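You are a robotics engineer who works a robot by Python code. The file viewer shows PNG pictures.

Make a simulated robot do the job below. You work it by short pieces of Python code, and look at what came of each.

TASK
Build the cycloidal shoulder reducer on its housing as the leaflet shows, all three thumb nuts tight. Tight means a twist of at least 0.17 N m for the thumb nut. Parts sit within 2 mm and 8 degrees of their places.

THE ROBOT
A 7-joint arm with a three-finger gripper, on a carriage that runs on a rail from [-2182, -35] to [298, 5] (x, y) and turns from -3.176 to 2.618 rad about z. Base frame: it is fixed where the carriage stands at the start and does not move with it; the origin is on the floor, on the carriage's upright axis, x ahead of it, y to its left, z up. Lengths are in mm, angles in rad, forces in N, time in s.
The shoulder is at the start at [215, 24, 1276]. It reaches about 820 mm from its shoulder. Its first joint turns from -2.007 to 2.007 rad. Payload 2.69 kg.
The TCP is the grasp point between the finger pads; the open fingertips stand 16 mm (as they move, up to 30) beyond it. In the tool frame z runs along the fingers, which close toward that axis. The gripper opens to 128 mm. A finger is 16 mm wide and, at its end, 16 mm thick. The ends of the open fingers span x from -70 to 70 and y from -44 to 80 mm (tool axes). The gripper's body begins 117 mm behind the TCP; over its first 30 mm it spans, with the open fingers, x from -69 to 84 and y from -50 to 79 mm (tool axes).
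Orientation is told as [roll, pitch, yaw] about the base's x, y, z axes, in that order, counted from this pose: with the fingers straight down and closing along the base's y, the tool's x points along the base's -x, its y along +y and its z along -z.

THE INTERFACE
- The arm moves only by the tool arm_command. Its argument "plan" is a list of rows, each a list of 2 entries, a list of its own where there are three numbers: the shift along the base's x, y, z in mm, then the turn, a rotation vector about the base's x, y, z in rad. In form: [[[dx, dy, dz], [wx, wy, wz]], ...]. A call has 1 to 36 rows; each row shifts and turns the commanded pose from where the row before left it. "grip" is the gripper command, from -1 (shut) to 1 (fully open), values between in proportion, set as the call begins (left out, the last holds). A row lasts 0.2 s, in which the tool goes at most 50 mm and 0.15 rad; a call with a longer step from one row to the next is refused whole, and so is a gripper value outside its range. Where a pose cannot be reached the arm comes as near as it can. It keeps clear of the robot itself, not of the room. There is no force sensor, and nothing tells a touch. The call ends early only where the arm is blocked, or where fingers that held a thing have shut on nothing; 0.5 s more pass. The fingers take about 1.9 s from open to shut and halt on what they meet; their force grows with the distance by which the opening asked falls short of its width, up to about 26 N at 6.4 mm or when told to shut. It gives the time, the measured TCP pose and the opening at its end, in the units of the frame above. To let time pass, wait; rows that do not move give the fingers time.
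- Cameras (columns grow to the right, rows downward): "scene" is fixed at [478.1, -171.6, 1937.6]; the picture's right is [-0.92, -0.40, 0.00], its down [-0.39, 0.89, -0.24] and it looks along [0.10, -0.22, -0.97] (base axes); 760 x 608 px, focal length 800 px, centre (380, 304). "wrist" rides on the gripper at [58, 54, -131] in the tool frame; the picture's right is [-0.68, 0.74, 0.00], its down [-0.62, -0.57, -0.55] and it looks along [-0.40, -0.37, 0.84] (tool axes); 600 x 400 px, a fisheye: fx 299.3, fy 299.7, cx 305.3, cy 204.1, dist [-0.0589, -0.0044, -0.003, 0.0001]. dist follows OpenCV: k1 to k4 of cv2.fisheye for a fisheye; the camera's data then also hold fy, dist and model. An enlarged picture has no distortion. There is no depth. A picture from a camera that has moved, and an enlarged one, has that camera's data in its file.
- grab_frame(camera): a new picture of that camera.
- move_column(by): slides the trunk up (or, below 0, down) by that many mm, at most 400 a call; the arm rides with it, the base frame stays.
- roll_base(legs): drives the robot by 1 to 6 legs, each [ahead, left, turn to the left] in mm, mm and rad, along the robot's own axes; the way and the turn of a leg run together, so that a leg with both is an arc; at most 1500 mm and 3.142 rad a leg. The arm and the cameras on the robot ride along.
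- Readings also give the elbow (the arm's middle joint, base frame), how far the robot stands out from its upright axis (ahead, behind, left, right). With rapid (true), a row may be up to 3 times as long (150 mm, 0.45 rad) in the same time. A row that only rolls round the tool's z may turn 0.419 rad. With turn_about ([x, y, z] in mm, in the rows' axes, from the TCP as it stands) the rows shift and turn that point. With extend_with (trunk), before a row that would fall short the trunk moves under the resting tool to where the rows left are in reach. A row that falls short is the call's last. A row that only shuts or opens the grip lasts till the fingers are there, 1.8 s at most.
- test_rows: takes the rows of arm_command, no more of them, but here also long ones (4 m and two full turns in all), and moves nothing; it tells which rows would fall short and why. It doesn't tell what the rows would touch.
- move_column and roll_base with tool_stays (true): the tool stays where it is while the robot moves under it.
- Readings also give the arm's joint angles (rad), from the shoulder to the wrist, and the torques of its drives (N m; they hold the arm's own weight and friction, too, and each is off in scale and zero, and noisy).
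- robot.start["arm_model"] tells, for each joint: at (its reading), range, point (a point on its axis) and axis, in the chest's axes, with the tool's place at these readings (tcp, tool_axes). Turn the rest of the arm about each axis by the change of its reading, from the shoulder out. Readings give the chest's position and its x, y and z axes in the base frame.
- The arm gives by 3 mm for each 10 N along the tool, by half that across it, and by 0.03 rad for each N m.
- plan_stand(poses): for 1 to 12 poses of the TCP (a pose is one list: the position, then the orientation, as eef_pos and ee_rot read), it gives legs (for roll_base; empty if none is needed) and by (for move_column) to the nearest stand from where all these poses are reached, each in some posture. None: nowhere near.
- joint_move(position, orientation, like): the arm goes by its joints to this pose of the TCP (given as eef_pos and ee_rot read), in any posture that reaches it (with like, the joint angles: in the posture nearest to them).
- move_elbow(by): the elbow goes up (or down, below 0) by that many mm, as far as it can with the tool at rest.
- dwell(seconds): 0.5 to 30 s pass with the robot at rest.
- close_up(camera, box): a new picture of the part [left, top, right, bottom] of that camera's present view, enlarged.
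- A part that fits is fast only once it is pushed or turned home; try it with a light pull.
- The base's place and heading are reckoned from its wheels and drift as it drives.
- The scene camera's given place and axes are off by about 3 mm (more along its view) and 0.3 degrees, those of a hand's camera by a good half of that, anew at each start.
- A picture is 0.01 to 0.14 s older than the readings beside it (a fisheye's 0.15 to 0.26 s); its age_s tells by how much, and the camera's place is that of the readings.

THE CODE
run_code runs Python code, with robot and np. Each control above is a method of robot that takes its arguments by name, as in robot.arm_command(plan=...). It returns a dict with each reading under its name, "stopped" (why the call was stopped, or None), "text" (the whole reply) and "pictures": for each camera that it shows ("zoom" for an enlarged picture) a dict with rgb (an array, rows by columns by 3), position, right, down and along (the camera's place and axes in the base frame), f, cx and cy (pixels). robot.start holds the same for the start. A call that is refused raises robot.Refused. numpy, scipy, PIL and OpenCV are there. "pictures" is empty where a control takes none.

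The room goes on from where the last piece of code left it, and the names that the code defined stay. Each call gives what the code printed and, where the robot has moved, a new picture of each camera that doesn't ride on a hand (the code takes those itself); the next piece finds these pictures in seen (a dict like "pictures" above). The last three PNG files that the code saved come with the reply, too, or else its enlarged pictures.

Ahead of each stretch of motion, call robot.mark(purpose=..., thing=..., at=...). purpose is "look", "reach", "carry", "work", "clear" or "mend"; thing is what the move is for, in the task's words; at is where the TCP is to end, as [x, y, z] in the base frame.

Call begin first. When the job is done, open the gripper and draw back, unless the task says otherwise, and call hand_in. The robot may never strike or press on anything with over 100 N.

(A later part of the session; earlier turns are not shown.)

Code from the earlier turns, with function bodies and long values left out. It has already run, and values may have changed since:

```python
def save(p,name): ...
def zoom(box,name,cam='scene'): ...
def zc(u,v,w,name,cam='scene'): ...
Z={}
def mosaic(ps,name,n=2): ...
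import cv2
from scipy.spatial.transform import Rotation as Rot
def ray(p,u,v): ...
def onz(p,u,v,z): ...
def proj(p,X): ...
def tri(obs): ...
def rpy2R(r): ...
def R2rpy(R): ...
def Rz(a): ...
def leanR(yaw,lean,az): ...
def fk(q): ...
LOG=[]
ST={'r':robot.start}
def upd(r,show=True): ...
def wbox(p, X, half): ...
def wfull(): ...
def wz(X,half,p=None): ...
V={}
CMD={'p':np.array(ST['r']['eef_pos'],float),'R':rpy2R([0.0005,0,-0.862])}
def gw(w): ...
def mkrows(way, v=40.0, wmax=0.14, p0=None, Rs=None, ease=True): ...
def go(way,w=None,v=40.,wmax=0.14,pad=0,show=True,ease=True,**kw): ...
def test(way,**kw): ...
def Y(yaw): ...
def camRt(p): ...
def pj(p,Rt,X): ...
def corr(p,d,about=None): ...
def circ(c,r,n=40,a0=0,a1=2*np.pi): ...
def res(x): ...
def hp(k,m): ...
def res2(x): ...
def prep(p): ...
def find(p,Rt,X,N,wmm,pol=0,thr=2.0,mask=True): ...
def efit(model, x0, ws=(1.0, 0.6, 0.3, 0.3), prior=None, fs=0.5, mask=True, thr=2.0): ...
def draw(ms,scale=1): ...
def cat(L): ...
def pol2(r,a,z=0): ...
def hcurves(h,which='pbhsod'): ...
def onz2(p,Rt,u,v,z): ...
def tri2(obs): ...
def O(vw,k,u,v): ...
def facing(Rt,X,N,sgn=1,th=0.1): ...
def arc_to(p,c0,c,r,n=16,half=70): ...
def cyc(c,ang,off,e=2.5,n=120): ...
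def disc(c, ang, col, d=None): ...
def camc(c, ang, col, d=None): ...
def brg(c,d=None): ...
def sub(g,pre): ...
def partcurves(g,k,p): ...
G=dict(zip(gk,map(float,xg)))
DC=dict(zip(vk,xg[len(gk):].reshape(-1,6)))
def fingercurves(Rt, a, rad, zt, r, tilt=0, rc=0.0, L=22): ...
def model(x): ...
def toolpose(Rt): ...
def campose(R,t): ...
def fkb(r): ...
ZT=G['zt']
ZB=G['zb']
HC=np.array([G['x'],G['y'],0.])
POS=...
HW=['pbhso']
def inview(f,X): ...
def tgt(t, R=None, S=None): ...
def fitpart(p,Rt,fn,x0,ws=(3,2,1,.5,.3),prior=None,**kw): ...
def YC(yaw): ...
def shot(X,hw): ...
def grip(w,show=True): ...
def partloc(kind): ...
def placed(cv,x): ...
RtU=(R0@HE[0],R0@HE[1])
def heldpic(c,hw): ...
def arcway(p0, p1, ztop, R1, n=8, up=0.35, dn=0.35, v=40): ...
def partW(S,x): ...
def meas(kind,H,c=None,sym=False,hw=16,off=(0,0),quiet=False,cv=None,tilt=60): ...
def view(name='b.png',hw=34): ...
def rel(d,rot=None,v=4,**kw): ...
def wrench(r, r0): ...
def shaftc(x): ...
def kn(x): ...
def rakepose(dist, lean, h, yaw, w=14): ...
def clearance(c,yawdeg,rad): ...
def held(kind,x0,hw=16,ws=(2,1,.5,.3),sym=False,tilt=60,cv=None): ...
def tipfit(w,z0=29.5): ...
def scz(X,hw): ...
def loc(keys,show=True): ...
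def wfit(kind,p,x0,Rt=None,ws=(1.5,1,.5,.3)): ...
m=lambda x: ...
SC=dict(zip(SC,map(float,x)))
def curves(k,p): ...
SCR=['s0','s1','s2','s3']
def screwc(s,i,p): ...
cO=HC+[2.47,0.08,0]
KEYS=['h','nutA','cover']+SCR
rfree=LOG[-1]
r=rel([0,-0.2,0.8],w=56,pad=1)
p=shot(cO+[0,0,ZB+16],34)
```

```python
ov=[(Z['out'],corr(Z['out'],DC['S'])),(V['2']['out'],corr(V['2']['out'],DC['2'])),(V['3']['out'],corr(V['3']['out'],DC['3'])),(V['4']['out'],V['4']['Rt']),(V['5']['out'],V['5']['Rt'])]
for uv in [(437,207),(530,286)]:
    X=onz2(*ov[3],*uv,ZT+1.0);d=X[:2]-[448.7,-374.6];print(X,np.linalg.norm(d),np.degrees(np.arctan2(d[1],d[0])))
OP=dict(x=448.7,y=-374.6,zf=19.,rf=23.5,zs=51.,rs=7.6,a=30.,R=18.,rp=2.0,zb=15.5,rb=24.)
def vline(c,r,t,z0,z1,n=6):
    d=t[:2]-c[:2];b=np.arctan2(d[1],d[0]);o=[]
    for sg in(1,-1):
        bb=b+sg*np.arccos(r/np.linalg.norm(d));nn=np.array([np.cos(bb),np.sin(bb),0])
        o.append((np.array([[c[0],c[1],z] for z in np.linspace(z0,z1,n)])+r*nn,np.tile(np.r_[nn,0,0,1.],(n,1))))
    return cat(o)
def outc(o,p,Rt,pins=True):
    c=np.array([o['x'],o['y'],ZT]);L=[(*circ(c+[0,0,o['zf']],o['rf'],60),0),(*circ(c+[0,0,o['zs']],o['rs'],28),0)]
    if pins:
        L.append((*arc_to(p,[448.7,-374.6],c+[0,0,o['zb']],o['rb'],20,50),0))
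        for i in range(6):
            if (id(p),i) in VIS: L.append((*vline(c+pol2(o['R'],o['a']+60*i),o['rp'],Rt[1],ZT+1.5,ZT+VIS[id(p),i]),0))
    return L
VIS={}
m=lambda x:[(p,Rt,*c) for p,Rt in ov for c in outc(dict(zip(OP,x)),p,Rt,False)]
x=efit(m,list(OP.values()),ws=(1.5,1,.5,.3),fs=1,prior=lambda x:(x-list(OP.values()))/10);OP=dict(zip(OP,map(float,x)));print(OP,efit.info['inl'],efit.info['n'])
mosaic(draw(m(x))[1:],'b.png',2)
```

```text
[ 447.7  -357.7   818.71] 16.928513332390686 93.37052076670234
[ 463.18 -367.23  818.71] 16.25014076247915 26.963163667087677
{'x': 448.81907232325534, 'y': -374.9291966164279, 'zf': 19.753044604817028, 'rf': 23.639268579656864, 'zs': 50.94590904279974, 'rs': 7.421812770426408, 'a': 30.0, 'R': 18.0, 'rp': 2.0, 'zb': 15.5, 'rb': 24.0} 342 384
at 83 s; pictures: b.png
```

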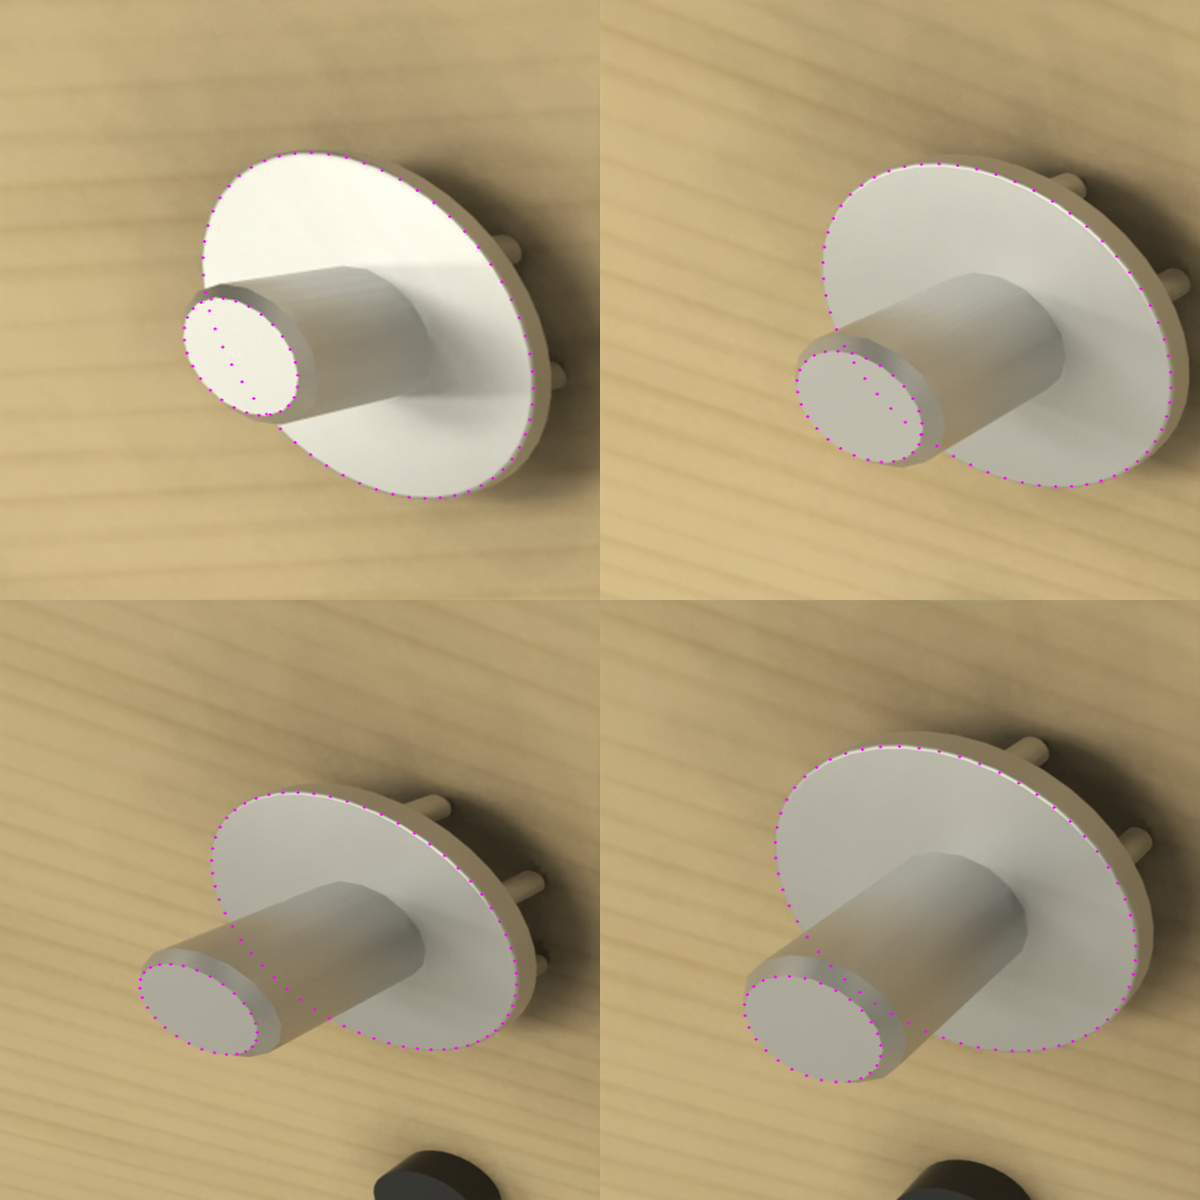

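```python
VIS={(id(ov[3][0]),0):5.5,(id(ov[3][0]),1):4.5,(id(ov[4][0]),0):3.5,(id(ov[4][0]),1):3.5,(id(ov[2][0]),0):3.5,(id(ov[2][0]),1):2.8}
for a0 in (29.,31.):
    OP['a']=a0
    m=lambda x:[(p,Rt,*c) for p,Rt in ov for c in outc(dict(zip(OP,x)),p,Rt,True)]
    x=efit(m,list(OP.values()),ws=(1,.6,.5,.3),fs=1,thr=1.,prior=lambda x:(x-list(OP.values()))/np.array([10]*7+[0.01]+[10]*3));print({k:round(float(v),2) for k,v in zip(OP,x)},efit.info['inl'],efit.info['n'],efit.info['sd'])
OP=dict(zip(OP,map(float,x)))
ims=draw(m(x),3);mosaic([ims[3][500:1200,1100:1800],ims[4][300:1000,1100:1800]],'b.png',2)
```

```text
{'x': 448.83, 'y': -374.93, 'zf': 19.76, 'rf': 23.64, 'zs': 50.95, 'rs': 7.42, 'a': 31.3, 'R': 17.97, 'rp': 2.02, 'zb': 14.83, 'rb': 23.93} 498 552 [0.01 0.01 0.02 0.01 0.01 0.01 0.04 0.01 0.01 0.03 0.02]
{'x': 448.83, 'y': -374.93, 'zf': 19.76, 'rf': 23.64, 'zs': 50.95, 'rs': 7.42, 'a': 31.3, 'R': 17.97, 'rp': 2.02, 'zb': 14.83, 'rb': 23.93} 498 552 [0.01 0.01 0.02 0.01 0.01 0.01 0.04 0.01 0.01 0.03 0.02]
at 83 s; pictures: b.png
```

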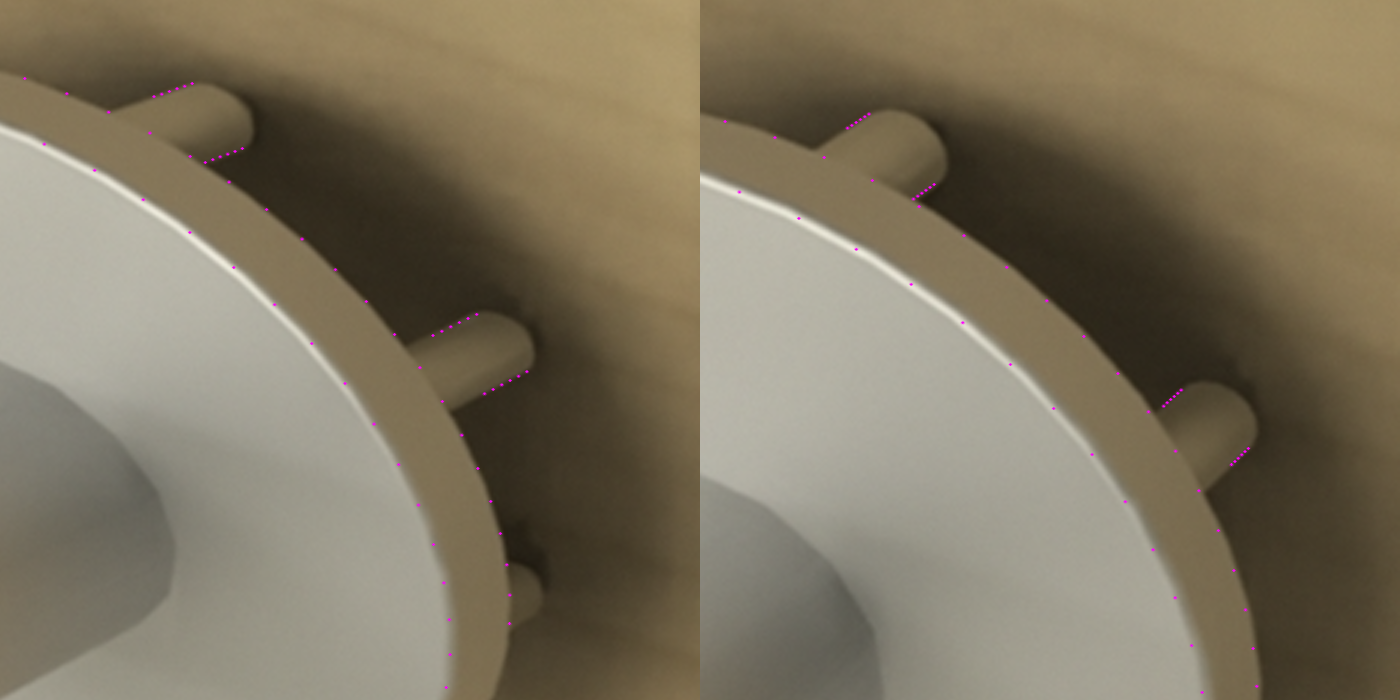

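```python
robot.mark(purpose='clear',thing='orange disc',at=[614,-463,935])
rel([0,0,22],v=12,show=False)
c=np.array([OP['x'],OP['y'],ZT]);yg=np.radians(-10)
POS['out']=(c+[0,0,30],30)
def curves(k,p):
    if k=='h': return hcurves(G,HW[0])
    if k[0]=='s' and len(k)==2: return screwc(SC,int(k[1]),p)
    if k=='out': return outc(OP,p,None,False)
    return partcurves(G,k,p)
robot.mark(purpose='reach',thing='output flange',at=[float(c[0]),float(c[1]),ZT+56])
o=np.array([0.3,3.2,0])
way=[([610,-459,955],None,28),([540,-422,960],YC(-0.08)),([462,-380,945],YC(yg)),(c+[0,0,112]+o,YC(yg),25),(c+[0,0,90]+o,None,12)]
test(way+[(c+[0,0,55]+o,None)])
r=go(way,w=38,v=40)
S=loc(['out','nutA','nutB','cover']+SCR);print(S['t']-c)
ps_,RtS=scz(HC+[0,0,ZB+12],36)
ptop=shot(c+[0,0,51],12)
save(S['f'],'a.png');mosaic(draw(S['ms'])[:1]+[ptop,cv2.resize(ps_['rgb'],(750,600))],'b.png',3)
```

```text
every row is in reach
t 85.6 pos [446.9, -373.4, 907.9] rot [0.001, 0.0, -0.177] w 37.9 q [-0.197, 0.944, 0.372, 2.478, -0.086, 0.339, -1.518] tq [0.61, 0.74, -8.95, -2.27, -0.16, -0.12, 0.0] chest [293.3, 3.9, 1145.4]  
   cmd [ 449.13 -371.73  907.71] err [-2.23 -1.67  0.19] rot err mrad [ 1.98 -2.18 -0.47]
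LOC ['out', 'nutA', 'nutB', 'cover', 's0', 's1', 's2', 's3'] t [ 448.05 -374.14  905.41] rpy [   4.57   -2.54 -172.74] t-cmd [-1.07 -2.41 -2.3 ] d [-0.73  0.47 -0.23  0.68 -3.34  0.68] 215 / 252 0.17
[-0.77  0.79 87.7 ]
at 86 s; pictures: scene, a.png, b.png
```

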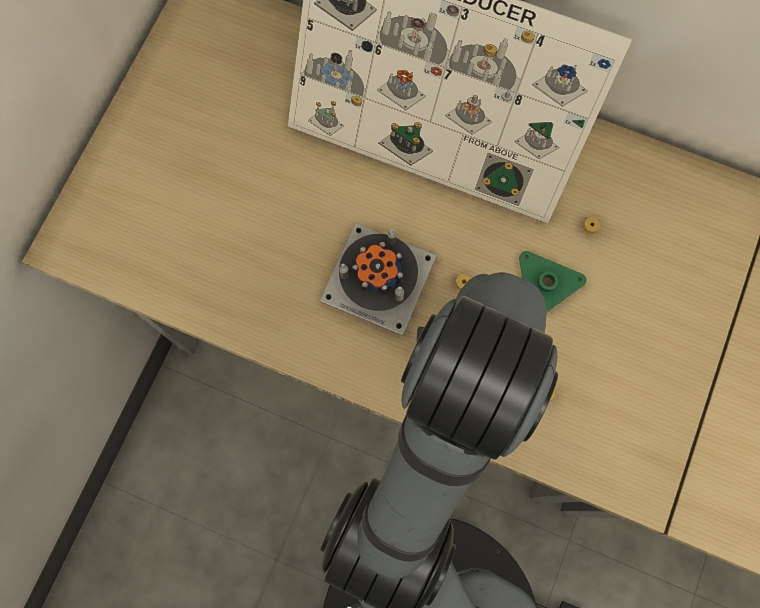

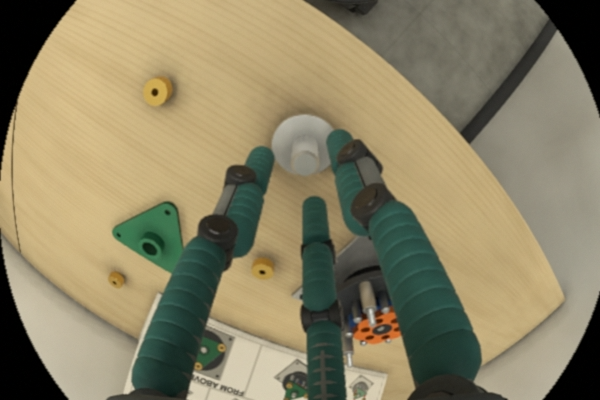

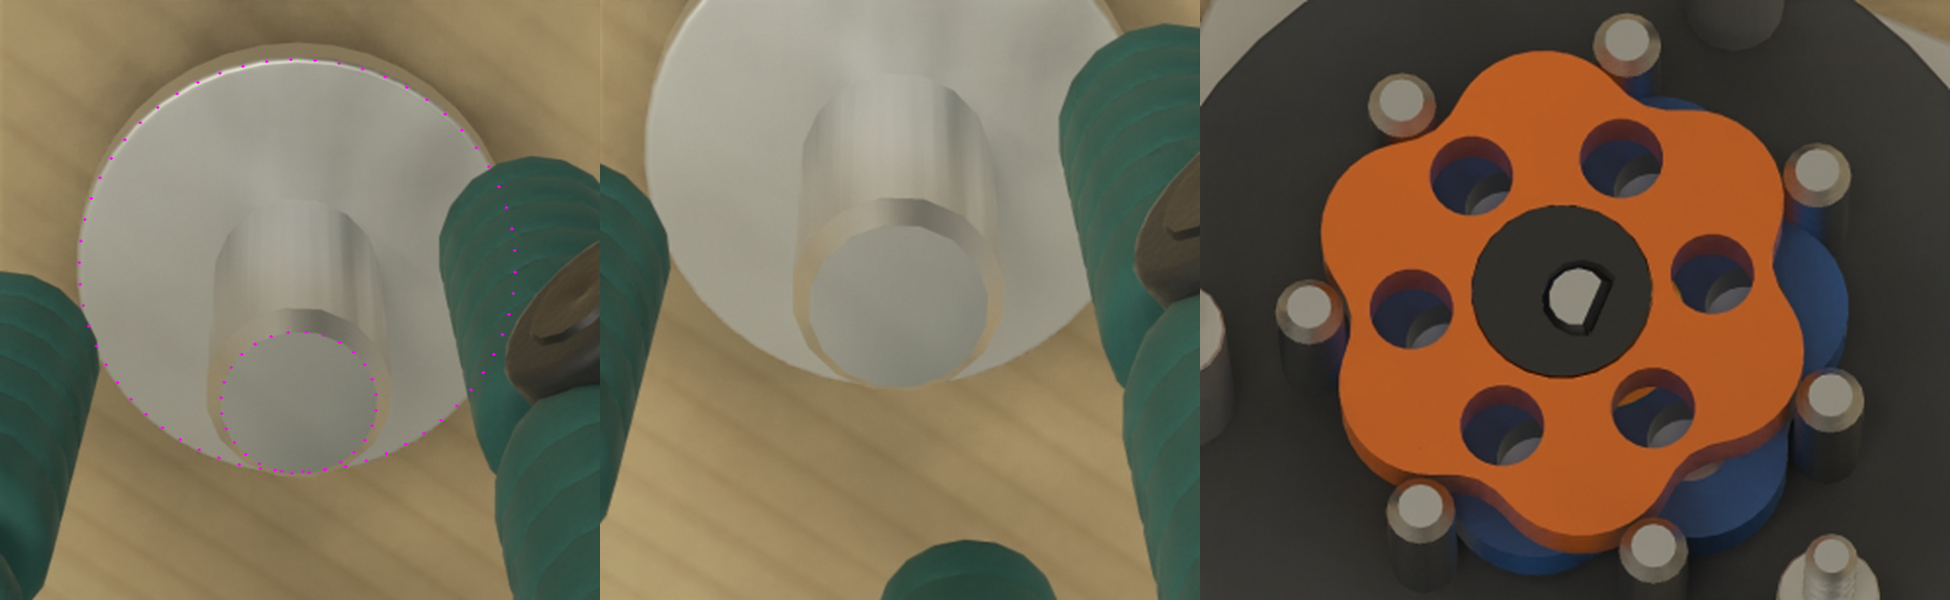

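```python
def facets(p,Rt,c,r,ns,R=np.eye(3),w=0.4,show=True):
    X,N=circ([0,0,0],r,360);a=np.arctan2(N[:,1],N[:,0]);X=X@R.T+c;N=N@R.T
    e,n,ok,s_=find(p,Rt,X,N,w,0,thr=1.0);dr=((e-pj(p,Rt,X))*n).sum(1)/s_;ok&=abs(dr-np.median(dr[ok]))<0.3;o=[]
    for k in ns:
        A=np.stack([np.ones(360),np.cos(a),np.sin(a),np.cos(2*a),np.sin(2*a),np.cos(3*a),np.sin(3*a),np.cos(k*a),np.sin(k*a)],1)[ok];q=np.linalg.lstsq(A,dr[ok],rcond=None)[0]
        o.append((round(float(np.hypot(*q[-2:])),3),k,round(float(np.degrees(np.arctan2(q[-1],q[-2]))/k),2)))
    o.sort(reverse=True)
    if show: print(o[:2],ok.sum())
    return o[0]
facets(*ov[0],c+[0,0,OP['zs']],OP['rs'],range(8,30));facets(ptop,S['Rt'],c+[0,0,OP['zs']],OP['rs'],range(8,30))
facets(*ov[0],c+[0,0,OP['zf']],OP['rf'],range(16,60));facets(S['ps']['out'],S['Rt'],c+[0,0,OP['zf']],OP['rf'],range(16,60))
r=go([(CMD['p']+[0.5,-0.5,-8],None,8),(CMD['p']+[0.5,-0.3,-32],None,9)],pad=1)
S=loc(['out','nutA','nutB','cover']+SCR);print(S['t']-c)
ptop=shot(c+[0,0,51],11);facets(ptop,S['Rt'],c+[0,0,OP['zs']],OP['rs'],range(8,30))
mosaic(draw(S['ms'])[:1]+[ptop],'b.png',2)
```

```text
[(0.055, 16, 1.43), (0.005, 8, -0.45)] 360
[(0.059, 16, 1.31), (0.008, 8, 4.45)] 353
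[(0.02, 40, 1.21), (0.015, 39, -1.94)] 336
[(0.024, 40, 1.57), (0.014, 24, -5.68)] 271
t 87.2 pos [449.3, -375.0, 876.1] rot [0.001, 0.0, -0.177] w 37.9 q [-0.361, 1.15, 0.529, 2.391, -0.066, 0.258, -1.538] tq [0.52, 0.7, -10.48, -1.98, -0.27, -0.14, 0.06] chest [294.2, 5.6, 1144.0]  
   cmd [ 449.63 -372.03  875.71] err [-0.33 -2.97  0.39] rot err mrad [ 1.98 -2.18 -0.47]
LOC ['out', 'nutA', 'nutB', 'cover', 's0', 's1', 's2', 's3'] t [ 450.19 -376.6   873.2 ] rpy [   3.72   -1.89 -173.08] t-cmd [ 0.57 -4.58 -2.51] d [-0.76 -2.38 -2.14  1.18 -2.99  1.26] 206 / 234 0.18
[ 1.37 -1.68 55.49]
[(0.062, 16, 0.97), (0.017, 9, 9.19)] 332
at 87 s; pictures: scene, b.png
```

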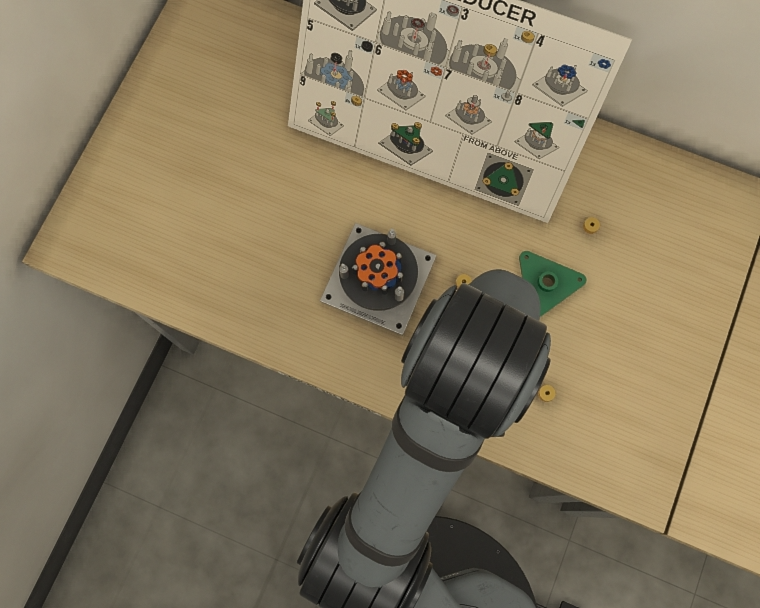

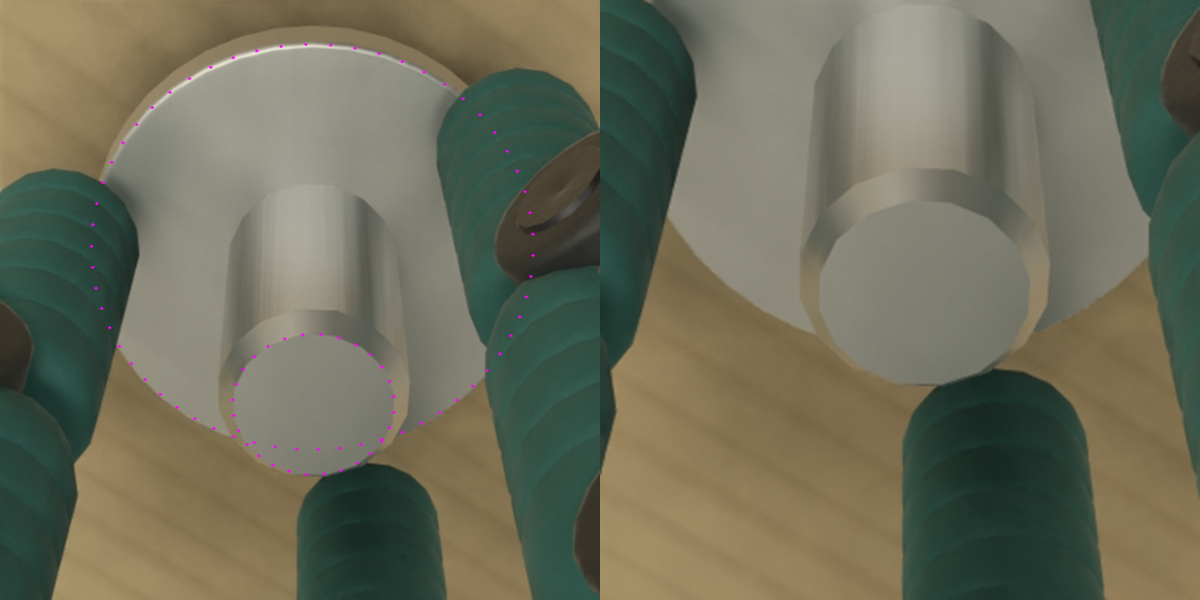

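```python
rel([-1.4,1.8,-0.5])
r=grip(12.5)
S=loc(['nutA','nutB','cover']+SCR);print(S['t']-c)
cvO=[(*circ([0,0,0],OP['rf'],90),0),(*circ([0,0,OP['zs']-OP['zf']],OP['rs'],48),0)]
ho=held('out',[0.3,-0.27,ZT+OP['zf']-S['t'][2],0,0,0],hw=32,sym=True,cv=cvO,ws=(1,.6,.3))
def outphase(x):
    R=Rot.from_rotvec([x[4]/1000,x[5]/1000,0]).as_matrix();top=x[:3]+R@[0,0,OP['zs']-OP['zf']];p=heldpic(top,10);outphase.p=p
    a=facets(p,RtU,top,OP['rs'],[16],R);b=facets(fitpart.ms[0][0],RtU,x[:3],OP['rf'],[40],R);return a[2]
print(outphase(ho),'expected',(1.3-np.degrees(R2rpy(S['R'])[2])))
mosaic(draw(fitpart.ms)+[outphase.p],'b.png',2)
```

```text
t 87.7 pos [447.7, -372.6, 874.6] rot [0.001, 0.0, -0.177] w 37.9 q [-0.361, 1.159, 0.529, 2.403, -0.063, 0.244, -1.545] tq [1.55, 0.81, -10.3, -2.07, -0.26, 0.06, 0.01] chest [294.0, 5.4, 1144.0]  
   cmd [ 448.23 -370.23  875.21] err [-0.53 -2.37 -0.61] rot err mrad [ 1.98 -2.18 -0.47]
t 88.9 pos [448.4, -372.0, 874.4] rot [0.001, 0.0, -0.177] w 17.8 q [-0.361, 1.159, 0.529, 2.405, -0.059, 0.243, -1.545] tq [1.51, 0.5, -10.41, -2.17, -0.16, -0.01, 0.01] chest [294.1, 5.3, 1144.0]  
LOC ['nutA', 'nutB', 'cover', 's0', 's1', 's2', 's3'] t [ 448.78 -373.27  872.78] rpy [   2.95   -2.7  -172.6 ] t-cmd [ 0.56 -3.05 -2.43] d [-1.39 -0.86  0.55 -0.57 -2.38  1.93] 201 / 206 0.19
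[-0.04  1.65 55.07]
fit [ -0.16   0.05 -34.55   0.    -6.89   3.57] 57 / 63 0.39 sd [0.03 0.04 0.13 0.01 0.98 1.07]
[(0.046, 16, 10.69)] 208
[(0.019, 40, 1.88)] 175
10.69 expected 11.189053554240829
at 89 s; pictures: scene, b.png
```

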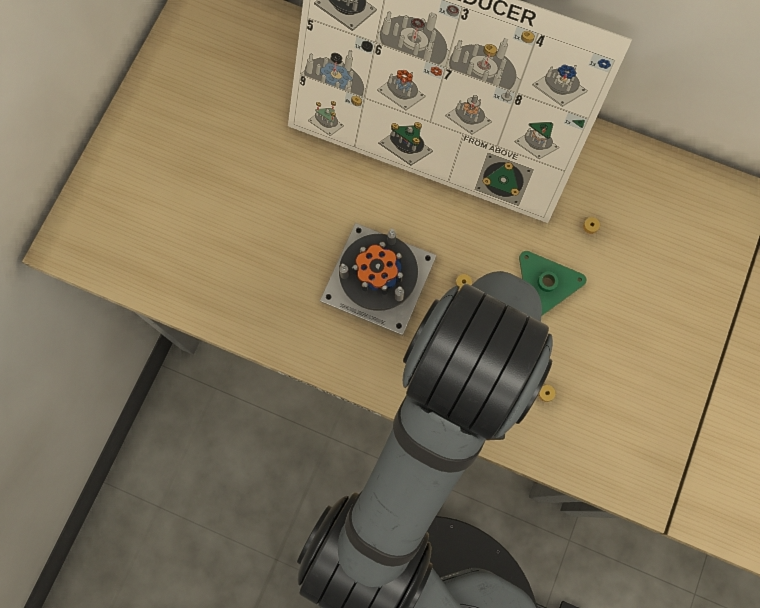

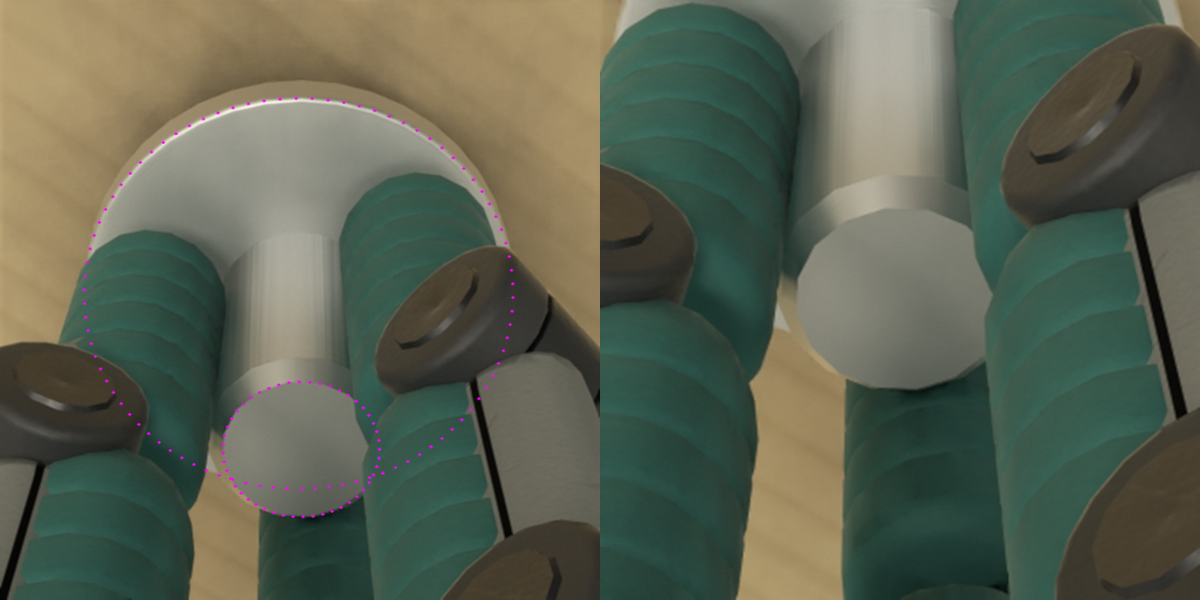

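```python
def held(kind,x0,hw=16,ws=(2,1,.5,.3),sym=False,tilt=60,cv=None):
    p=heldpic(x0,hw);cv=cv or partloc(kind);x0=np.array(x0,float);rnd=kind in('cam1','cam2','nut','bearing','out')
    if kind=='out': ws=(.8,.5,.3)
    x=fitpart(p,RtU,lambda x:placed(cv,x),x0,ws=ws,prior=lambda x:np.r_[(x[3]-x0[3])/(0.01 if sym else 20),x[4:6]/tilt,(x[:2]-[0.25,-0.22])/(0.04 if rnd else 10)]);ST['held']=x;return x
yaw=np.radians(-9.75-0.1);cF=HC+[-0.03,0.15,0];ct=cF-Rz(yaw)@[0.2,-0.2,0]
robot.mark(purpose='carry',thing='output flange',at=[float(ct[0]),float(ct[1]),921.0])
OFF=np.array([0.0,3.2,0.3])
way=[([450,-372,905],None),([478,-386,962],None),([540,-420,985],YC(yaw)),([602,-456,980],None),(ct+[0,0,966]+OFF,YC(yaw),20),(ct+[0,0,943]+OFF,None,10)]
r=go(way,v=35,pad=1)
KEYS=['h','nutA','cover','nutC']+SCR
b,R=meas('out',OP['zf'],c=cF,hw=32,sym=True,cv=cvO);print(outphase(ST['held']));view(hw=45);save(ST['S']['f'],'a.png')
```

```text
t 91.6 pos [611.0, -464.5, 943.1] rot [0.001, 0.0, -0.178] w 18.0 q [-0.367, 0.693, 0.586, 1.785, -0.236, 0.899, -1.248] tq [0.79, 0.3, -13.45, -5.25, -0.11, 0.04, 0.06] chest [294.2, 5.2, 1144.0]  
   cmd [ 612.13 -461.28  943.3 ] err [-1.13 -3.22 -0.2 ] rot err mrad [ 1.98 -2.18 -4.09]
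LOC ['h', 'nutA', 'cover', 'nutC', 's0', 's1', 's2', 's3'] t [ 612.42 -463.62  943.66] rpy [   3.32   -2.2  -174.53] t-cmd [ 0.29 -2.34  0.36] d [-0.27 -1.17  2.18  0.25 -2.06  1.27] 327 / 349 0.23
fit [  0.16  -0.24 -36.29  -0.     5.45  12.66] 42 / 52 0.39 sd [0.03 0.03 0.12 0.01 1.55 0.98]
PART bottom-target xy [0.17 1.14] z 887.61 ang -10.0 tilt [  8.78 -10.46]
[(0.058, 16, 10.44)] 207
[(0.016, 40, 2.57)] 158
10.44
at 92 s; pictures: scene, b.png, a.png
```

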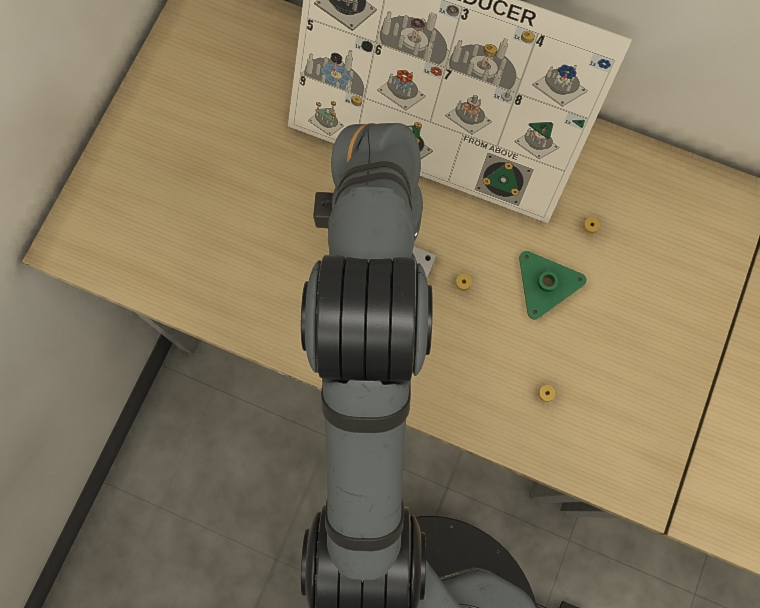

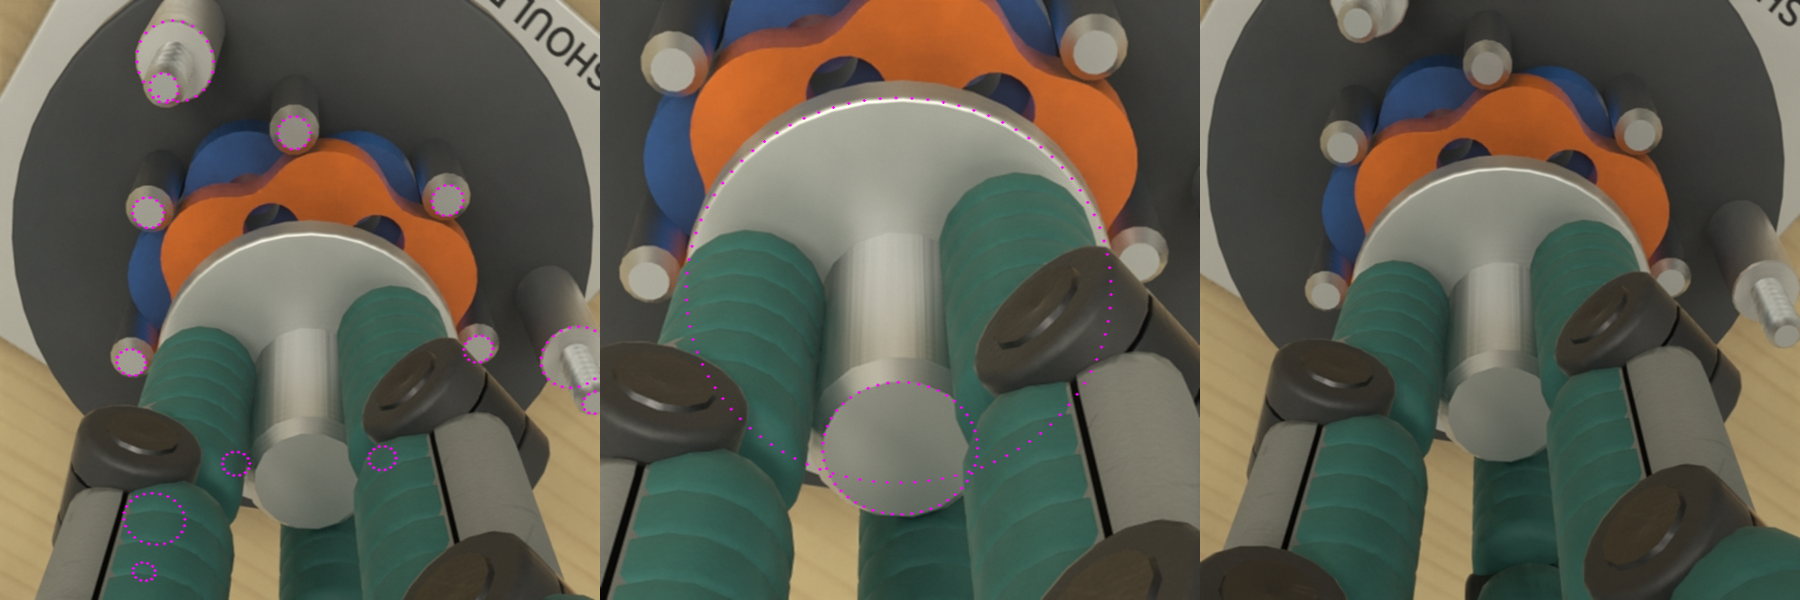

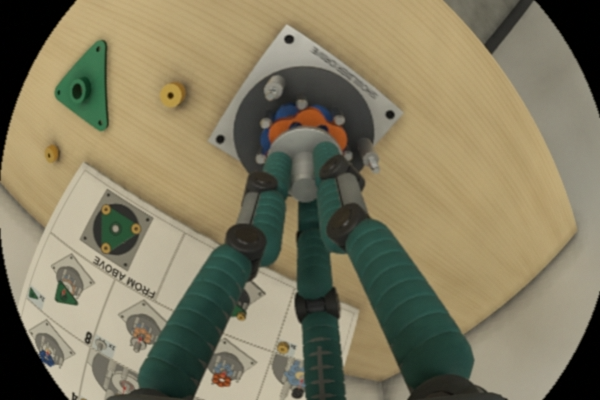

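```python
def measfix(x,H,c):
    S=loc(KEYS);t,R=partW(S,np.array(x,float));b=t+R@[0,0,-H]
    print('PART bottom-target xy',(b-c)[:2],'z',round(b[2],2),'ang',round(np.degrees(np.arctan2(R[1,0],R[0,0])),2),'tilt',1000*R[:2,2]);return b,R
hO=[0.2,-0.2,-35.3,10.7,0,0];rfree=LOG[-1]
r=go([(CMD['p']+[-0.4,-0.9,-4],Rz(0.005)@CMD['R'],3),(CMD['p']+[-0.4,-0.9,-13],None,3)],pad=1)
print(wrench(r,rfree))
b,R=measfix(hO,OP['zf'],cF);mosaic(draw(ST['S']['ms'])[:1]+[heldpic(hO,32)],'b.png')
```

```text
t 93.1 pos [611.4, -464.8, 932.0] rot [0.001, 0.0, -0.177] w 17.6 q [-0.368, 0.695, 0.614, 1.787, -0.225, 0.862, -1.241] tq [1.49, 1.1, -13.8, -4.42, -0.1, -0.1, -0.04] chest [294.1, 5.3, 1144.0]  
   cmd [ 611.73 -462.18  930.3 ] err [-0.33 -2.62  1.7 ] rot err mrad [ 1.99 -2.17 -8.09]
[0.53 0.42 1.5 ]
LOC ['h', 'nutA', 'cover', 's0', 's1', 's2', 's3'] t [ 612.94 -465.1   929.06] rpy [   2.79   -1.53 -173.16] t-cmd [ 1.22 -2.92 -1.24] d [ 0.66 -0.06  0.59  0.36 -1.28  0.23] 277 / 295 0.3
PART bottom-target xy [ 0.93 -0.48] z 874.0 ang 0.78 tilt [-1.99 -2.49]
at 93 s; pictures: scene, b.png
```

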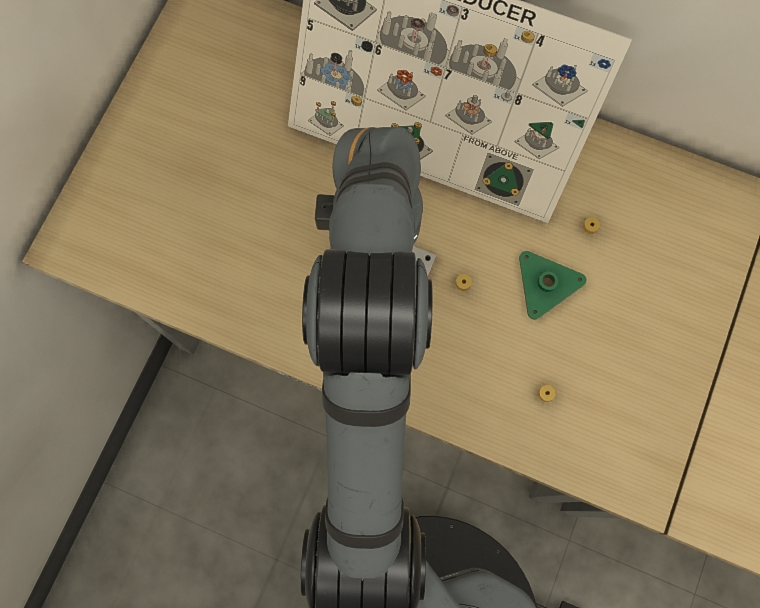

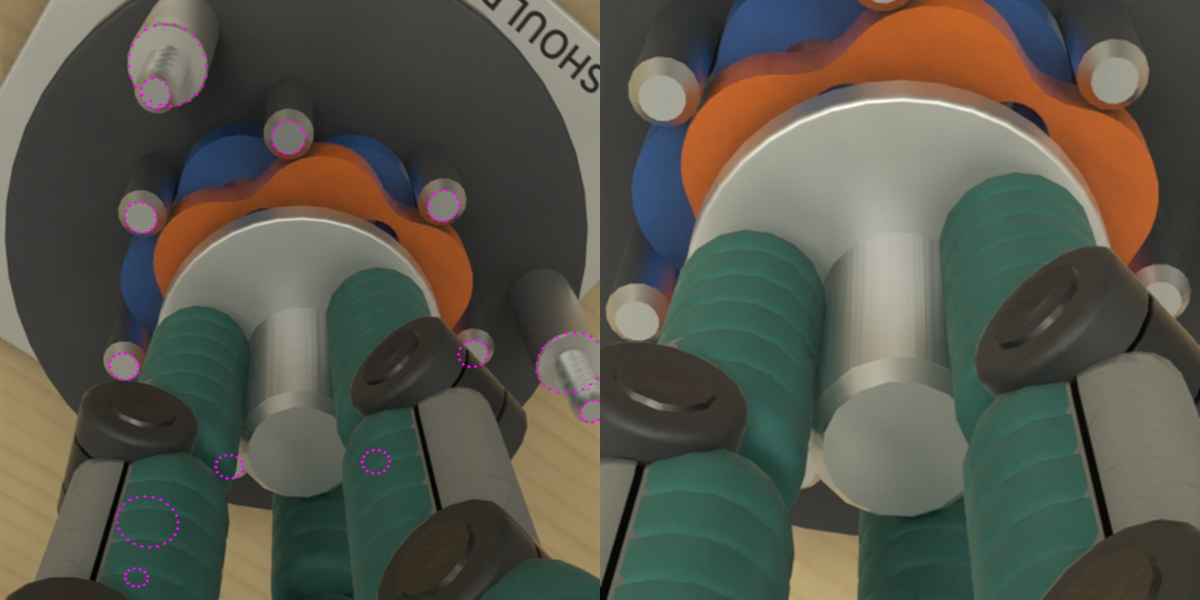

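```python
r=go([(CMD['p']+[-1.0,0.3,-0.4],Rz(0.004)@CMD['R'],0.6),(CMD['p']+[-1.0,0.3,-4.5],None,1.6)],pad=1)
print(wrench(r,rfree))
b,R=measfix(hO,OP['zf'],HC);mosaic(draw(ST['S']['ms'])[:1]+[heldpic(hO,32)],'b.png')
```

```text
t 94.6 pos [610.0, -464.2, 926.4] rot [0.002, 0.002, -0.167] w 17.6 q [-0.37, 0.7, 0.621, 1.801, -0.216, 0.84, -1.246] tq [1.11, 0.31, -13.63, -4.61, -0.38, 0.08, 0.01] chest [294.2, 5.3, 1144.0]  
   cmd [ 610.73 -461.88  925.8 ] err [-0.73 -2.32  0.6 ] rot err mrad [ 3.32 -0.35 -2.09]
[ 1.14 -0.1   0.37]
LOC ['h', 'nutA', 'cover', 's0', 's1', 's2', 's3'] t [ 610.95 -464.13  924.23] rpy [   2.48   -4.01 -164.23] t-cmd [ 0.22 -2.25 -1.57] d [-0.12  1.06 -0.11  0.06 -3.62  2.47] 273 / 290 0.29
PART bottom-target xy [-0.97  0.61] z 869.17 ang 1.29 tilt [-4.37 -1.79]
at 95 s; pictures: scene, b.png
```

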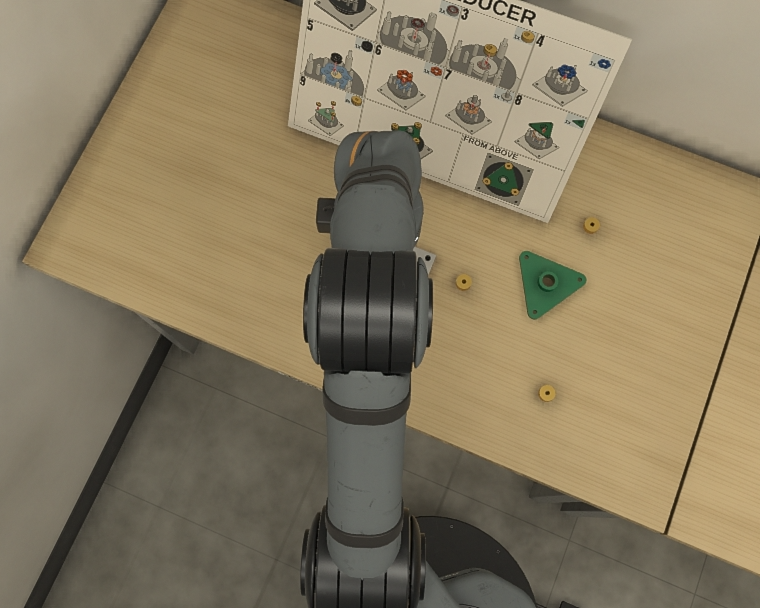

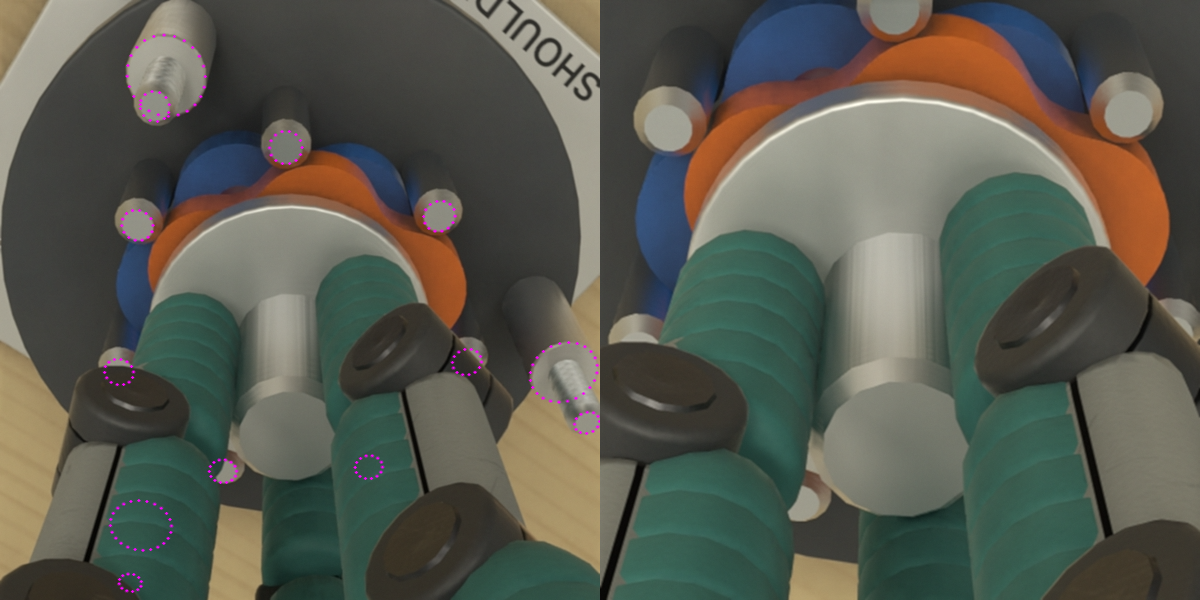

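```python
r=go([(CMD['p']+[0.6,-0.4,-2.2],None,1.2)],pad=1)
print(wrench(r,rfree))
b,R=measfix(hO,OP['zf'],HC)
e=(b-HC)[:2]
r=go([(CMD['p']+[*(-0.6*e),865.0-b[2]],None,1.2)],pad=1)
print(wrench(r,rfree))
b,R=measfix(hO,OP['zf'],HC);mosaic(draw(ST['S']['ms'])[:1]+[heldpic(hO,32)],'b.png')
```

```text
t 95.3 pos [610.5, -463.5, 924.5] rot [0.002, 0.002, -0.167] w 17.9 q [-0.37, 0.7, 0.625, 1.801, -0.216, 0.834, -1.244] tq [0.95, 0.53, -13.77, -4.5, -0.13, -0.14, 0.01] chest [294.1, 5.3, 1144.0]  
   cmd [ 611.33 -462.28  923.6 ] err [-0.83 -1.22  0.9 ] rot err mrad [ 3.32 -0.35 -2.09]
[0.09 0.47 1.66]
LOC ['h', 'nutA', 'cover', 's0', 's1', 's2', 's3'] t [ 611.07 -464.23  922.91] rpy [   2.47   -2.22 -164.76] t-cmd [-0.25 -1.95 -0.69] d [-0.93  0.74  0.28 -0.07 -2.1   1.3 ] 256 / 277 0.3
PART bottom-target xy [-0.94  0.51] z 867.85 ang 1.26 tilt [-2.6  -2.07]
t 96.4 pos [610.9, -464.1, 922.0] rot [0.0, 0.002, -0.167] w 17.9 q [-0.37, 0.696, 0.634, 1.794, -0.216, 0.831, -1.239] tq [1.61, 0.28, -12.57, -4.03, -0.15, 0.05, -0.06] chest [294.0, 5.5, 1144.0]  
   cmd [ 611.89 -462.59  920.75] err [-0.99 -1.51  1.25] rot err mrad [ 1.34 -0.02 -2.09]
[ 0.62 -0.03  3.69]
LOC ['h', 'nutA', 'cover', 's0', 's1', 's2', 's3'] t [ 612.43 -465.3   920.69] rpy [   1.08   -2.5  -164.52] t-cmd [ 0.54 -2.71 -0.06] d [-0.09 -1.24 -0.93 -0.12 -2.03  1.52] 260 / 275 0.3
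PART bottom-target xy [ 0.42 -0.63] z 865.63 ang 1.27 tilt [-2.64 -0.65]
at 96 s; pictures: scene, b.png
```

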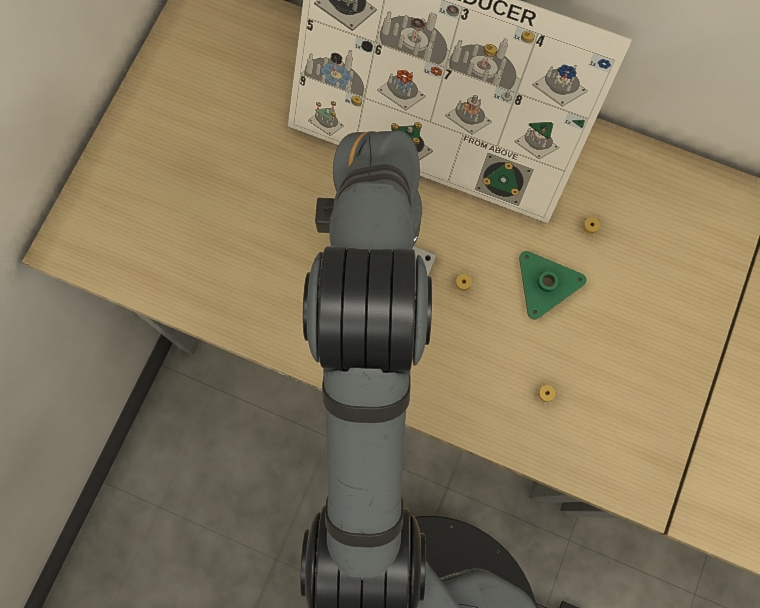

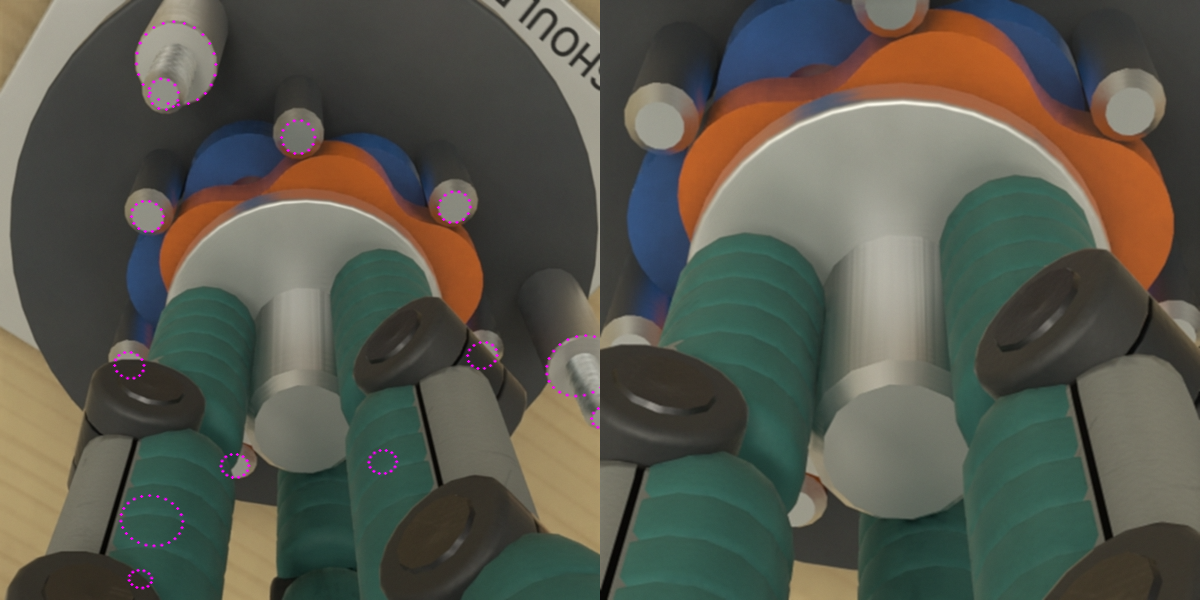

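```python
robot.mark(purpose='clear',thing='output flange',at=[612,-464,958])
r=rel([0,0,0.6],w=30,pad=1)
S=loc(KEYS);p=shot(HC+[0,0,ZB+32],32)
xo_=fitpart(p,S['Rt'],lambda x:placed(cvO,x),[*HC[:2],ZB+21,0,0,0],ws=(1.2,.6,.3),prior=lambda x:np.r_[x[3]/.01,x[4:]/5]);print(xo_[:3]-HC-[0,0,ZB]);m1=fitpart.ms
rel([0,0,36],v=14,w=44,show=False)
c=np.array([G['vx'],G['vy'],ZT]);yg=np.radians(-8)
robot.mark(purpose='reach',thing='cover',at=[float(c[0]),float(c[1]),ZT+37])
o=np.array([0.0,3.0,0.8])
way=[([606,-465,968],None,25),([520,-502,968],YC(yg)),([415,-543,935],None),(c+[0,0,85]+o,None,30),(c+[0,0,53]+o,None,13)]
test(way+[(c+[0,0,36]+o,None)])
r=go(way,v=42,pad=1)
S=loc(['cover','nutA','nutC','nutB']+SCR);print(S['t']-c)
ps_,RtS=scz(HC+[0,0,ZB+25],42)
save(S['f'],'a.png');mosaic(draw(S['ms'])[:1]+draw(m1)+[cv2.resize(ps_['rgb'],(750,600))],'b.png',3)
```

```text
t 97.4 pos [611.1, -465.1, 921.7] rot [0.0, 0.002, -0.167] w 29.5 q [-0.37, 0.698, 0.635, 1.796, -0.215, 0.827, -1.239] tq [1.25, 0.43, -13.79, -4.5, -0.12, -0.03, -0.06] chest [294.1, 5.3, 1144.0]  
   cmd [ 611.89 -462.59  921.35] err [-0.79 -2.51  0.35] rot err mrad [ 1.34 -0.02 -2.09]
LOC ['h', 'nutA', 'cover', 's0', 's1', 's2', 's3'] t [ 612.43 -465.22  919.64] rpy [   1.35   -2.42 -164.65] t-cmd [ 0.54 -2.63 -1.71] d [-0.08 -1.5   0.04  0.32 -1.54 -0.07] 256 / 282 0.29
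fit [ 612.44 -465.02  886.32   -0.     -2.27    5.73] 66 / 70 0.34 sd [0.02 0.03 0.08 0.01 0.63 0.79]
[ 0.12 -0.16 21.57]
every row is in reach
t 101.4 pos [385.6, -557.7, 870.4] rot [-0.001, 0.004, -0.145] w 43.4 q [0.003, 0.827, 0.819, 1.689, -0.195, 0.737, -1.733] tq [0.95, 0.84, -15.42, -4.2, -0.14, -0.12, 0.05] chest [292.9, 4.8, 1147.3]  
   cmd [ 385.83 -554.27  871.51] err [-0.23 -3.43 -1.11] rot err mrad [ 0.58  2.1  -3.37]
LOC ['cover', 'nutA', 'nutC', 's1', 's2', 's3'] t [ 385.41 -557.77  868.52] rpy [   3.48   -3.03 -141.07] t-cmd [-0.41 -3.5  -2.99] d [-0.7   0.19 -0.71  1.61 -6.46  2.13] 151 / 167 0.3
[-0.41 -0.5  50.81]
at 101 s; pictures: scene, a.png, b.png
```

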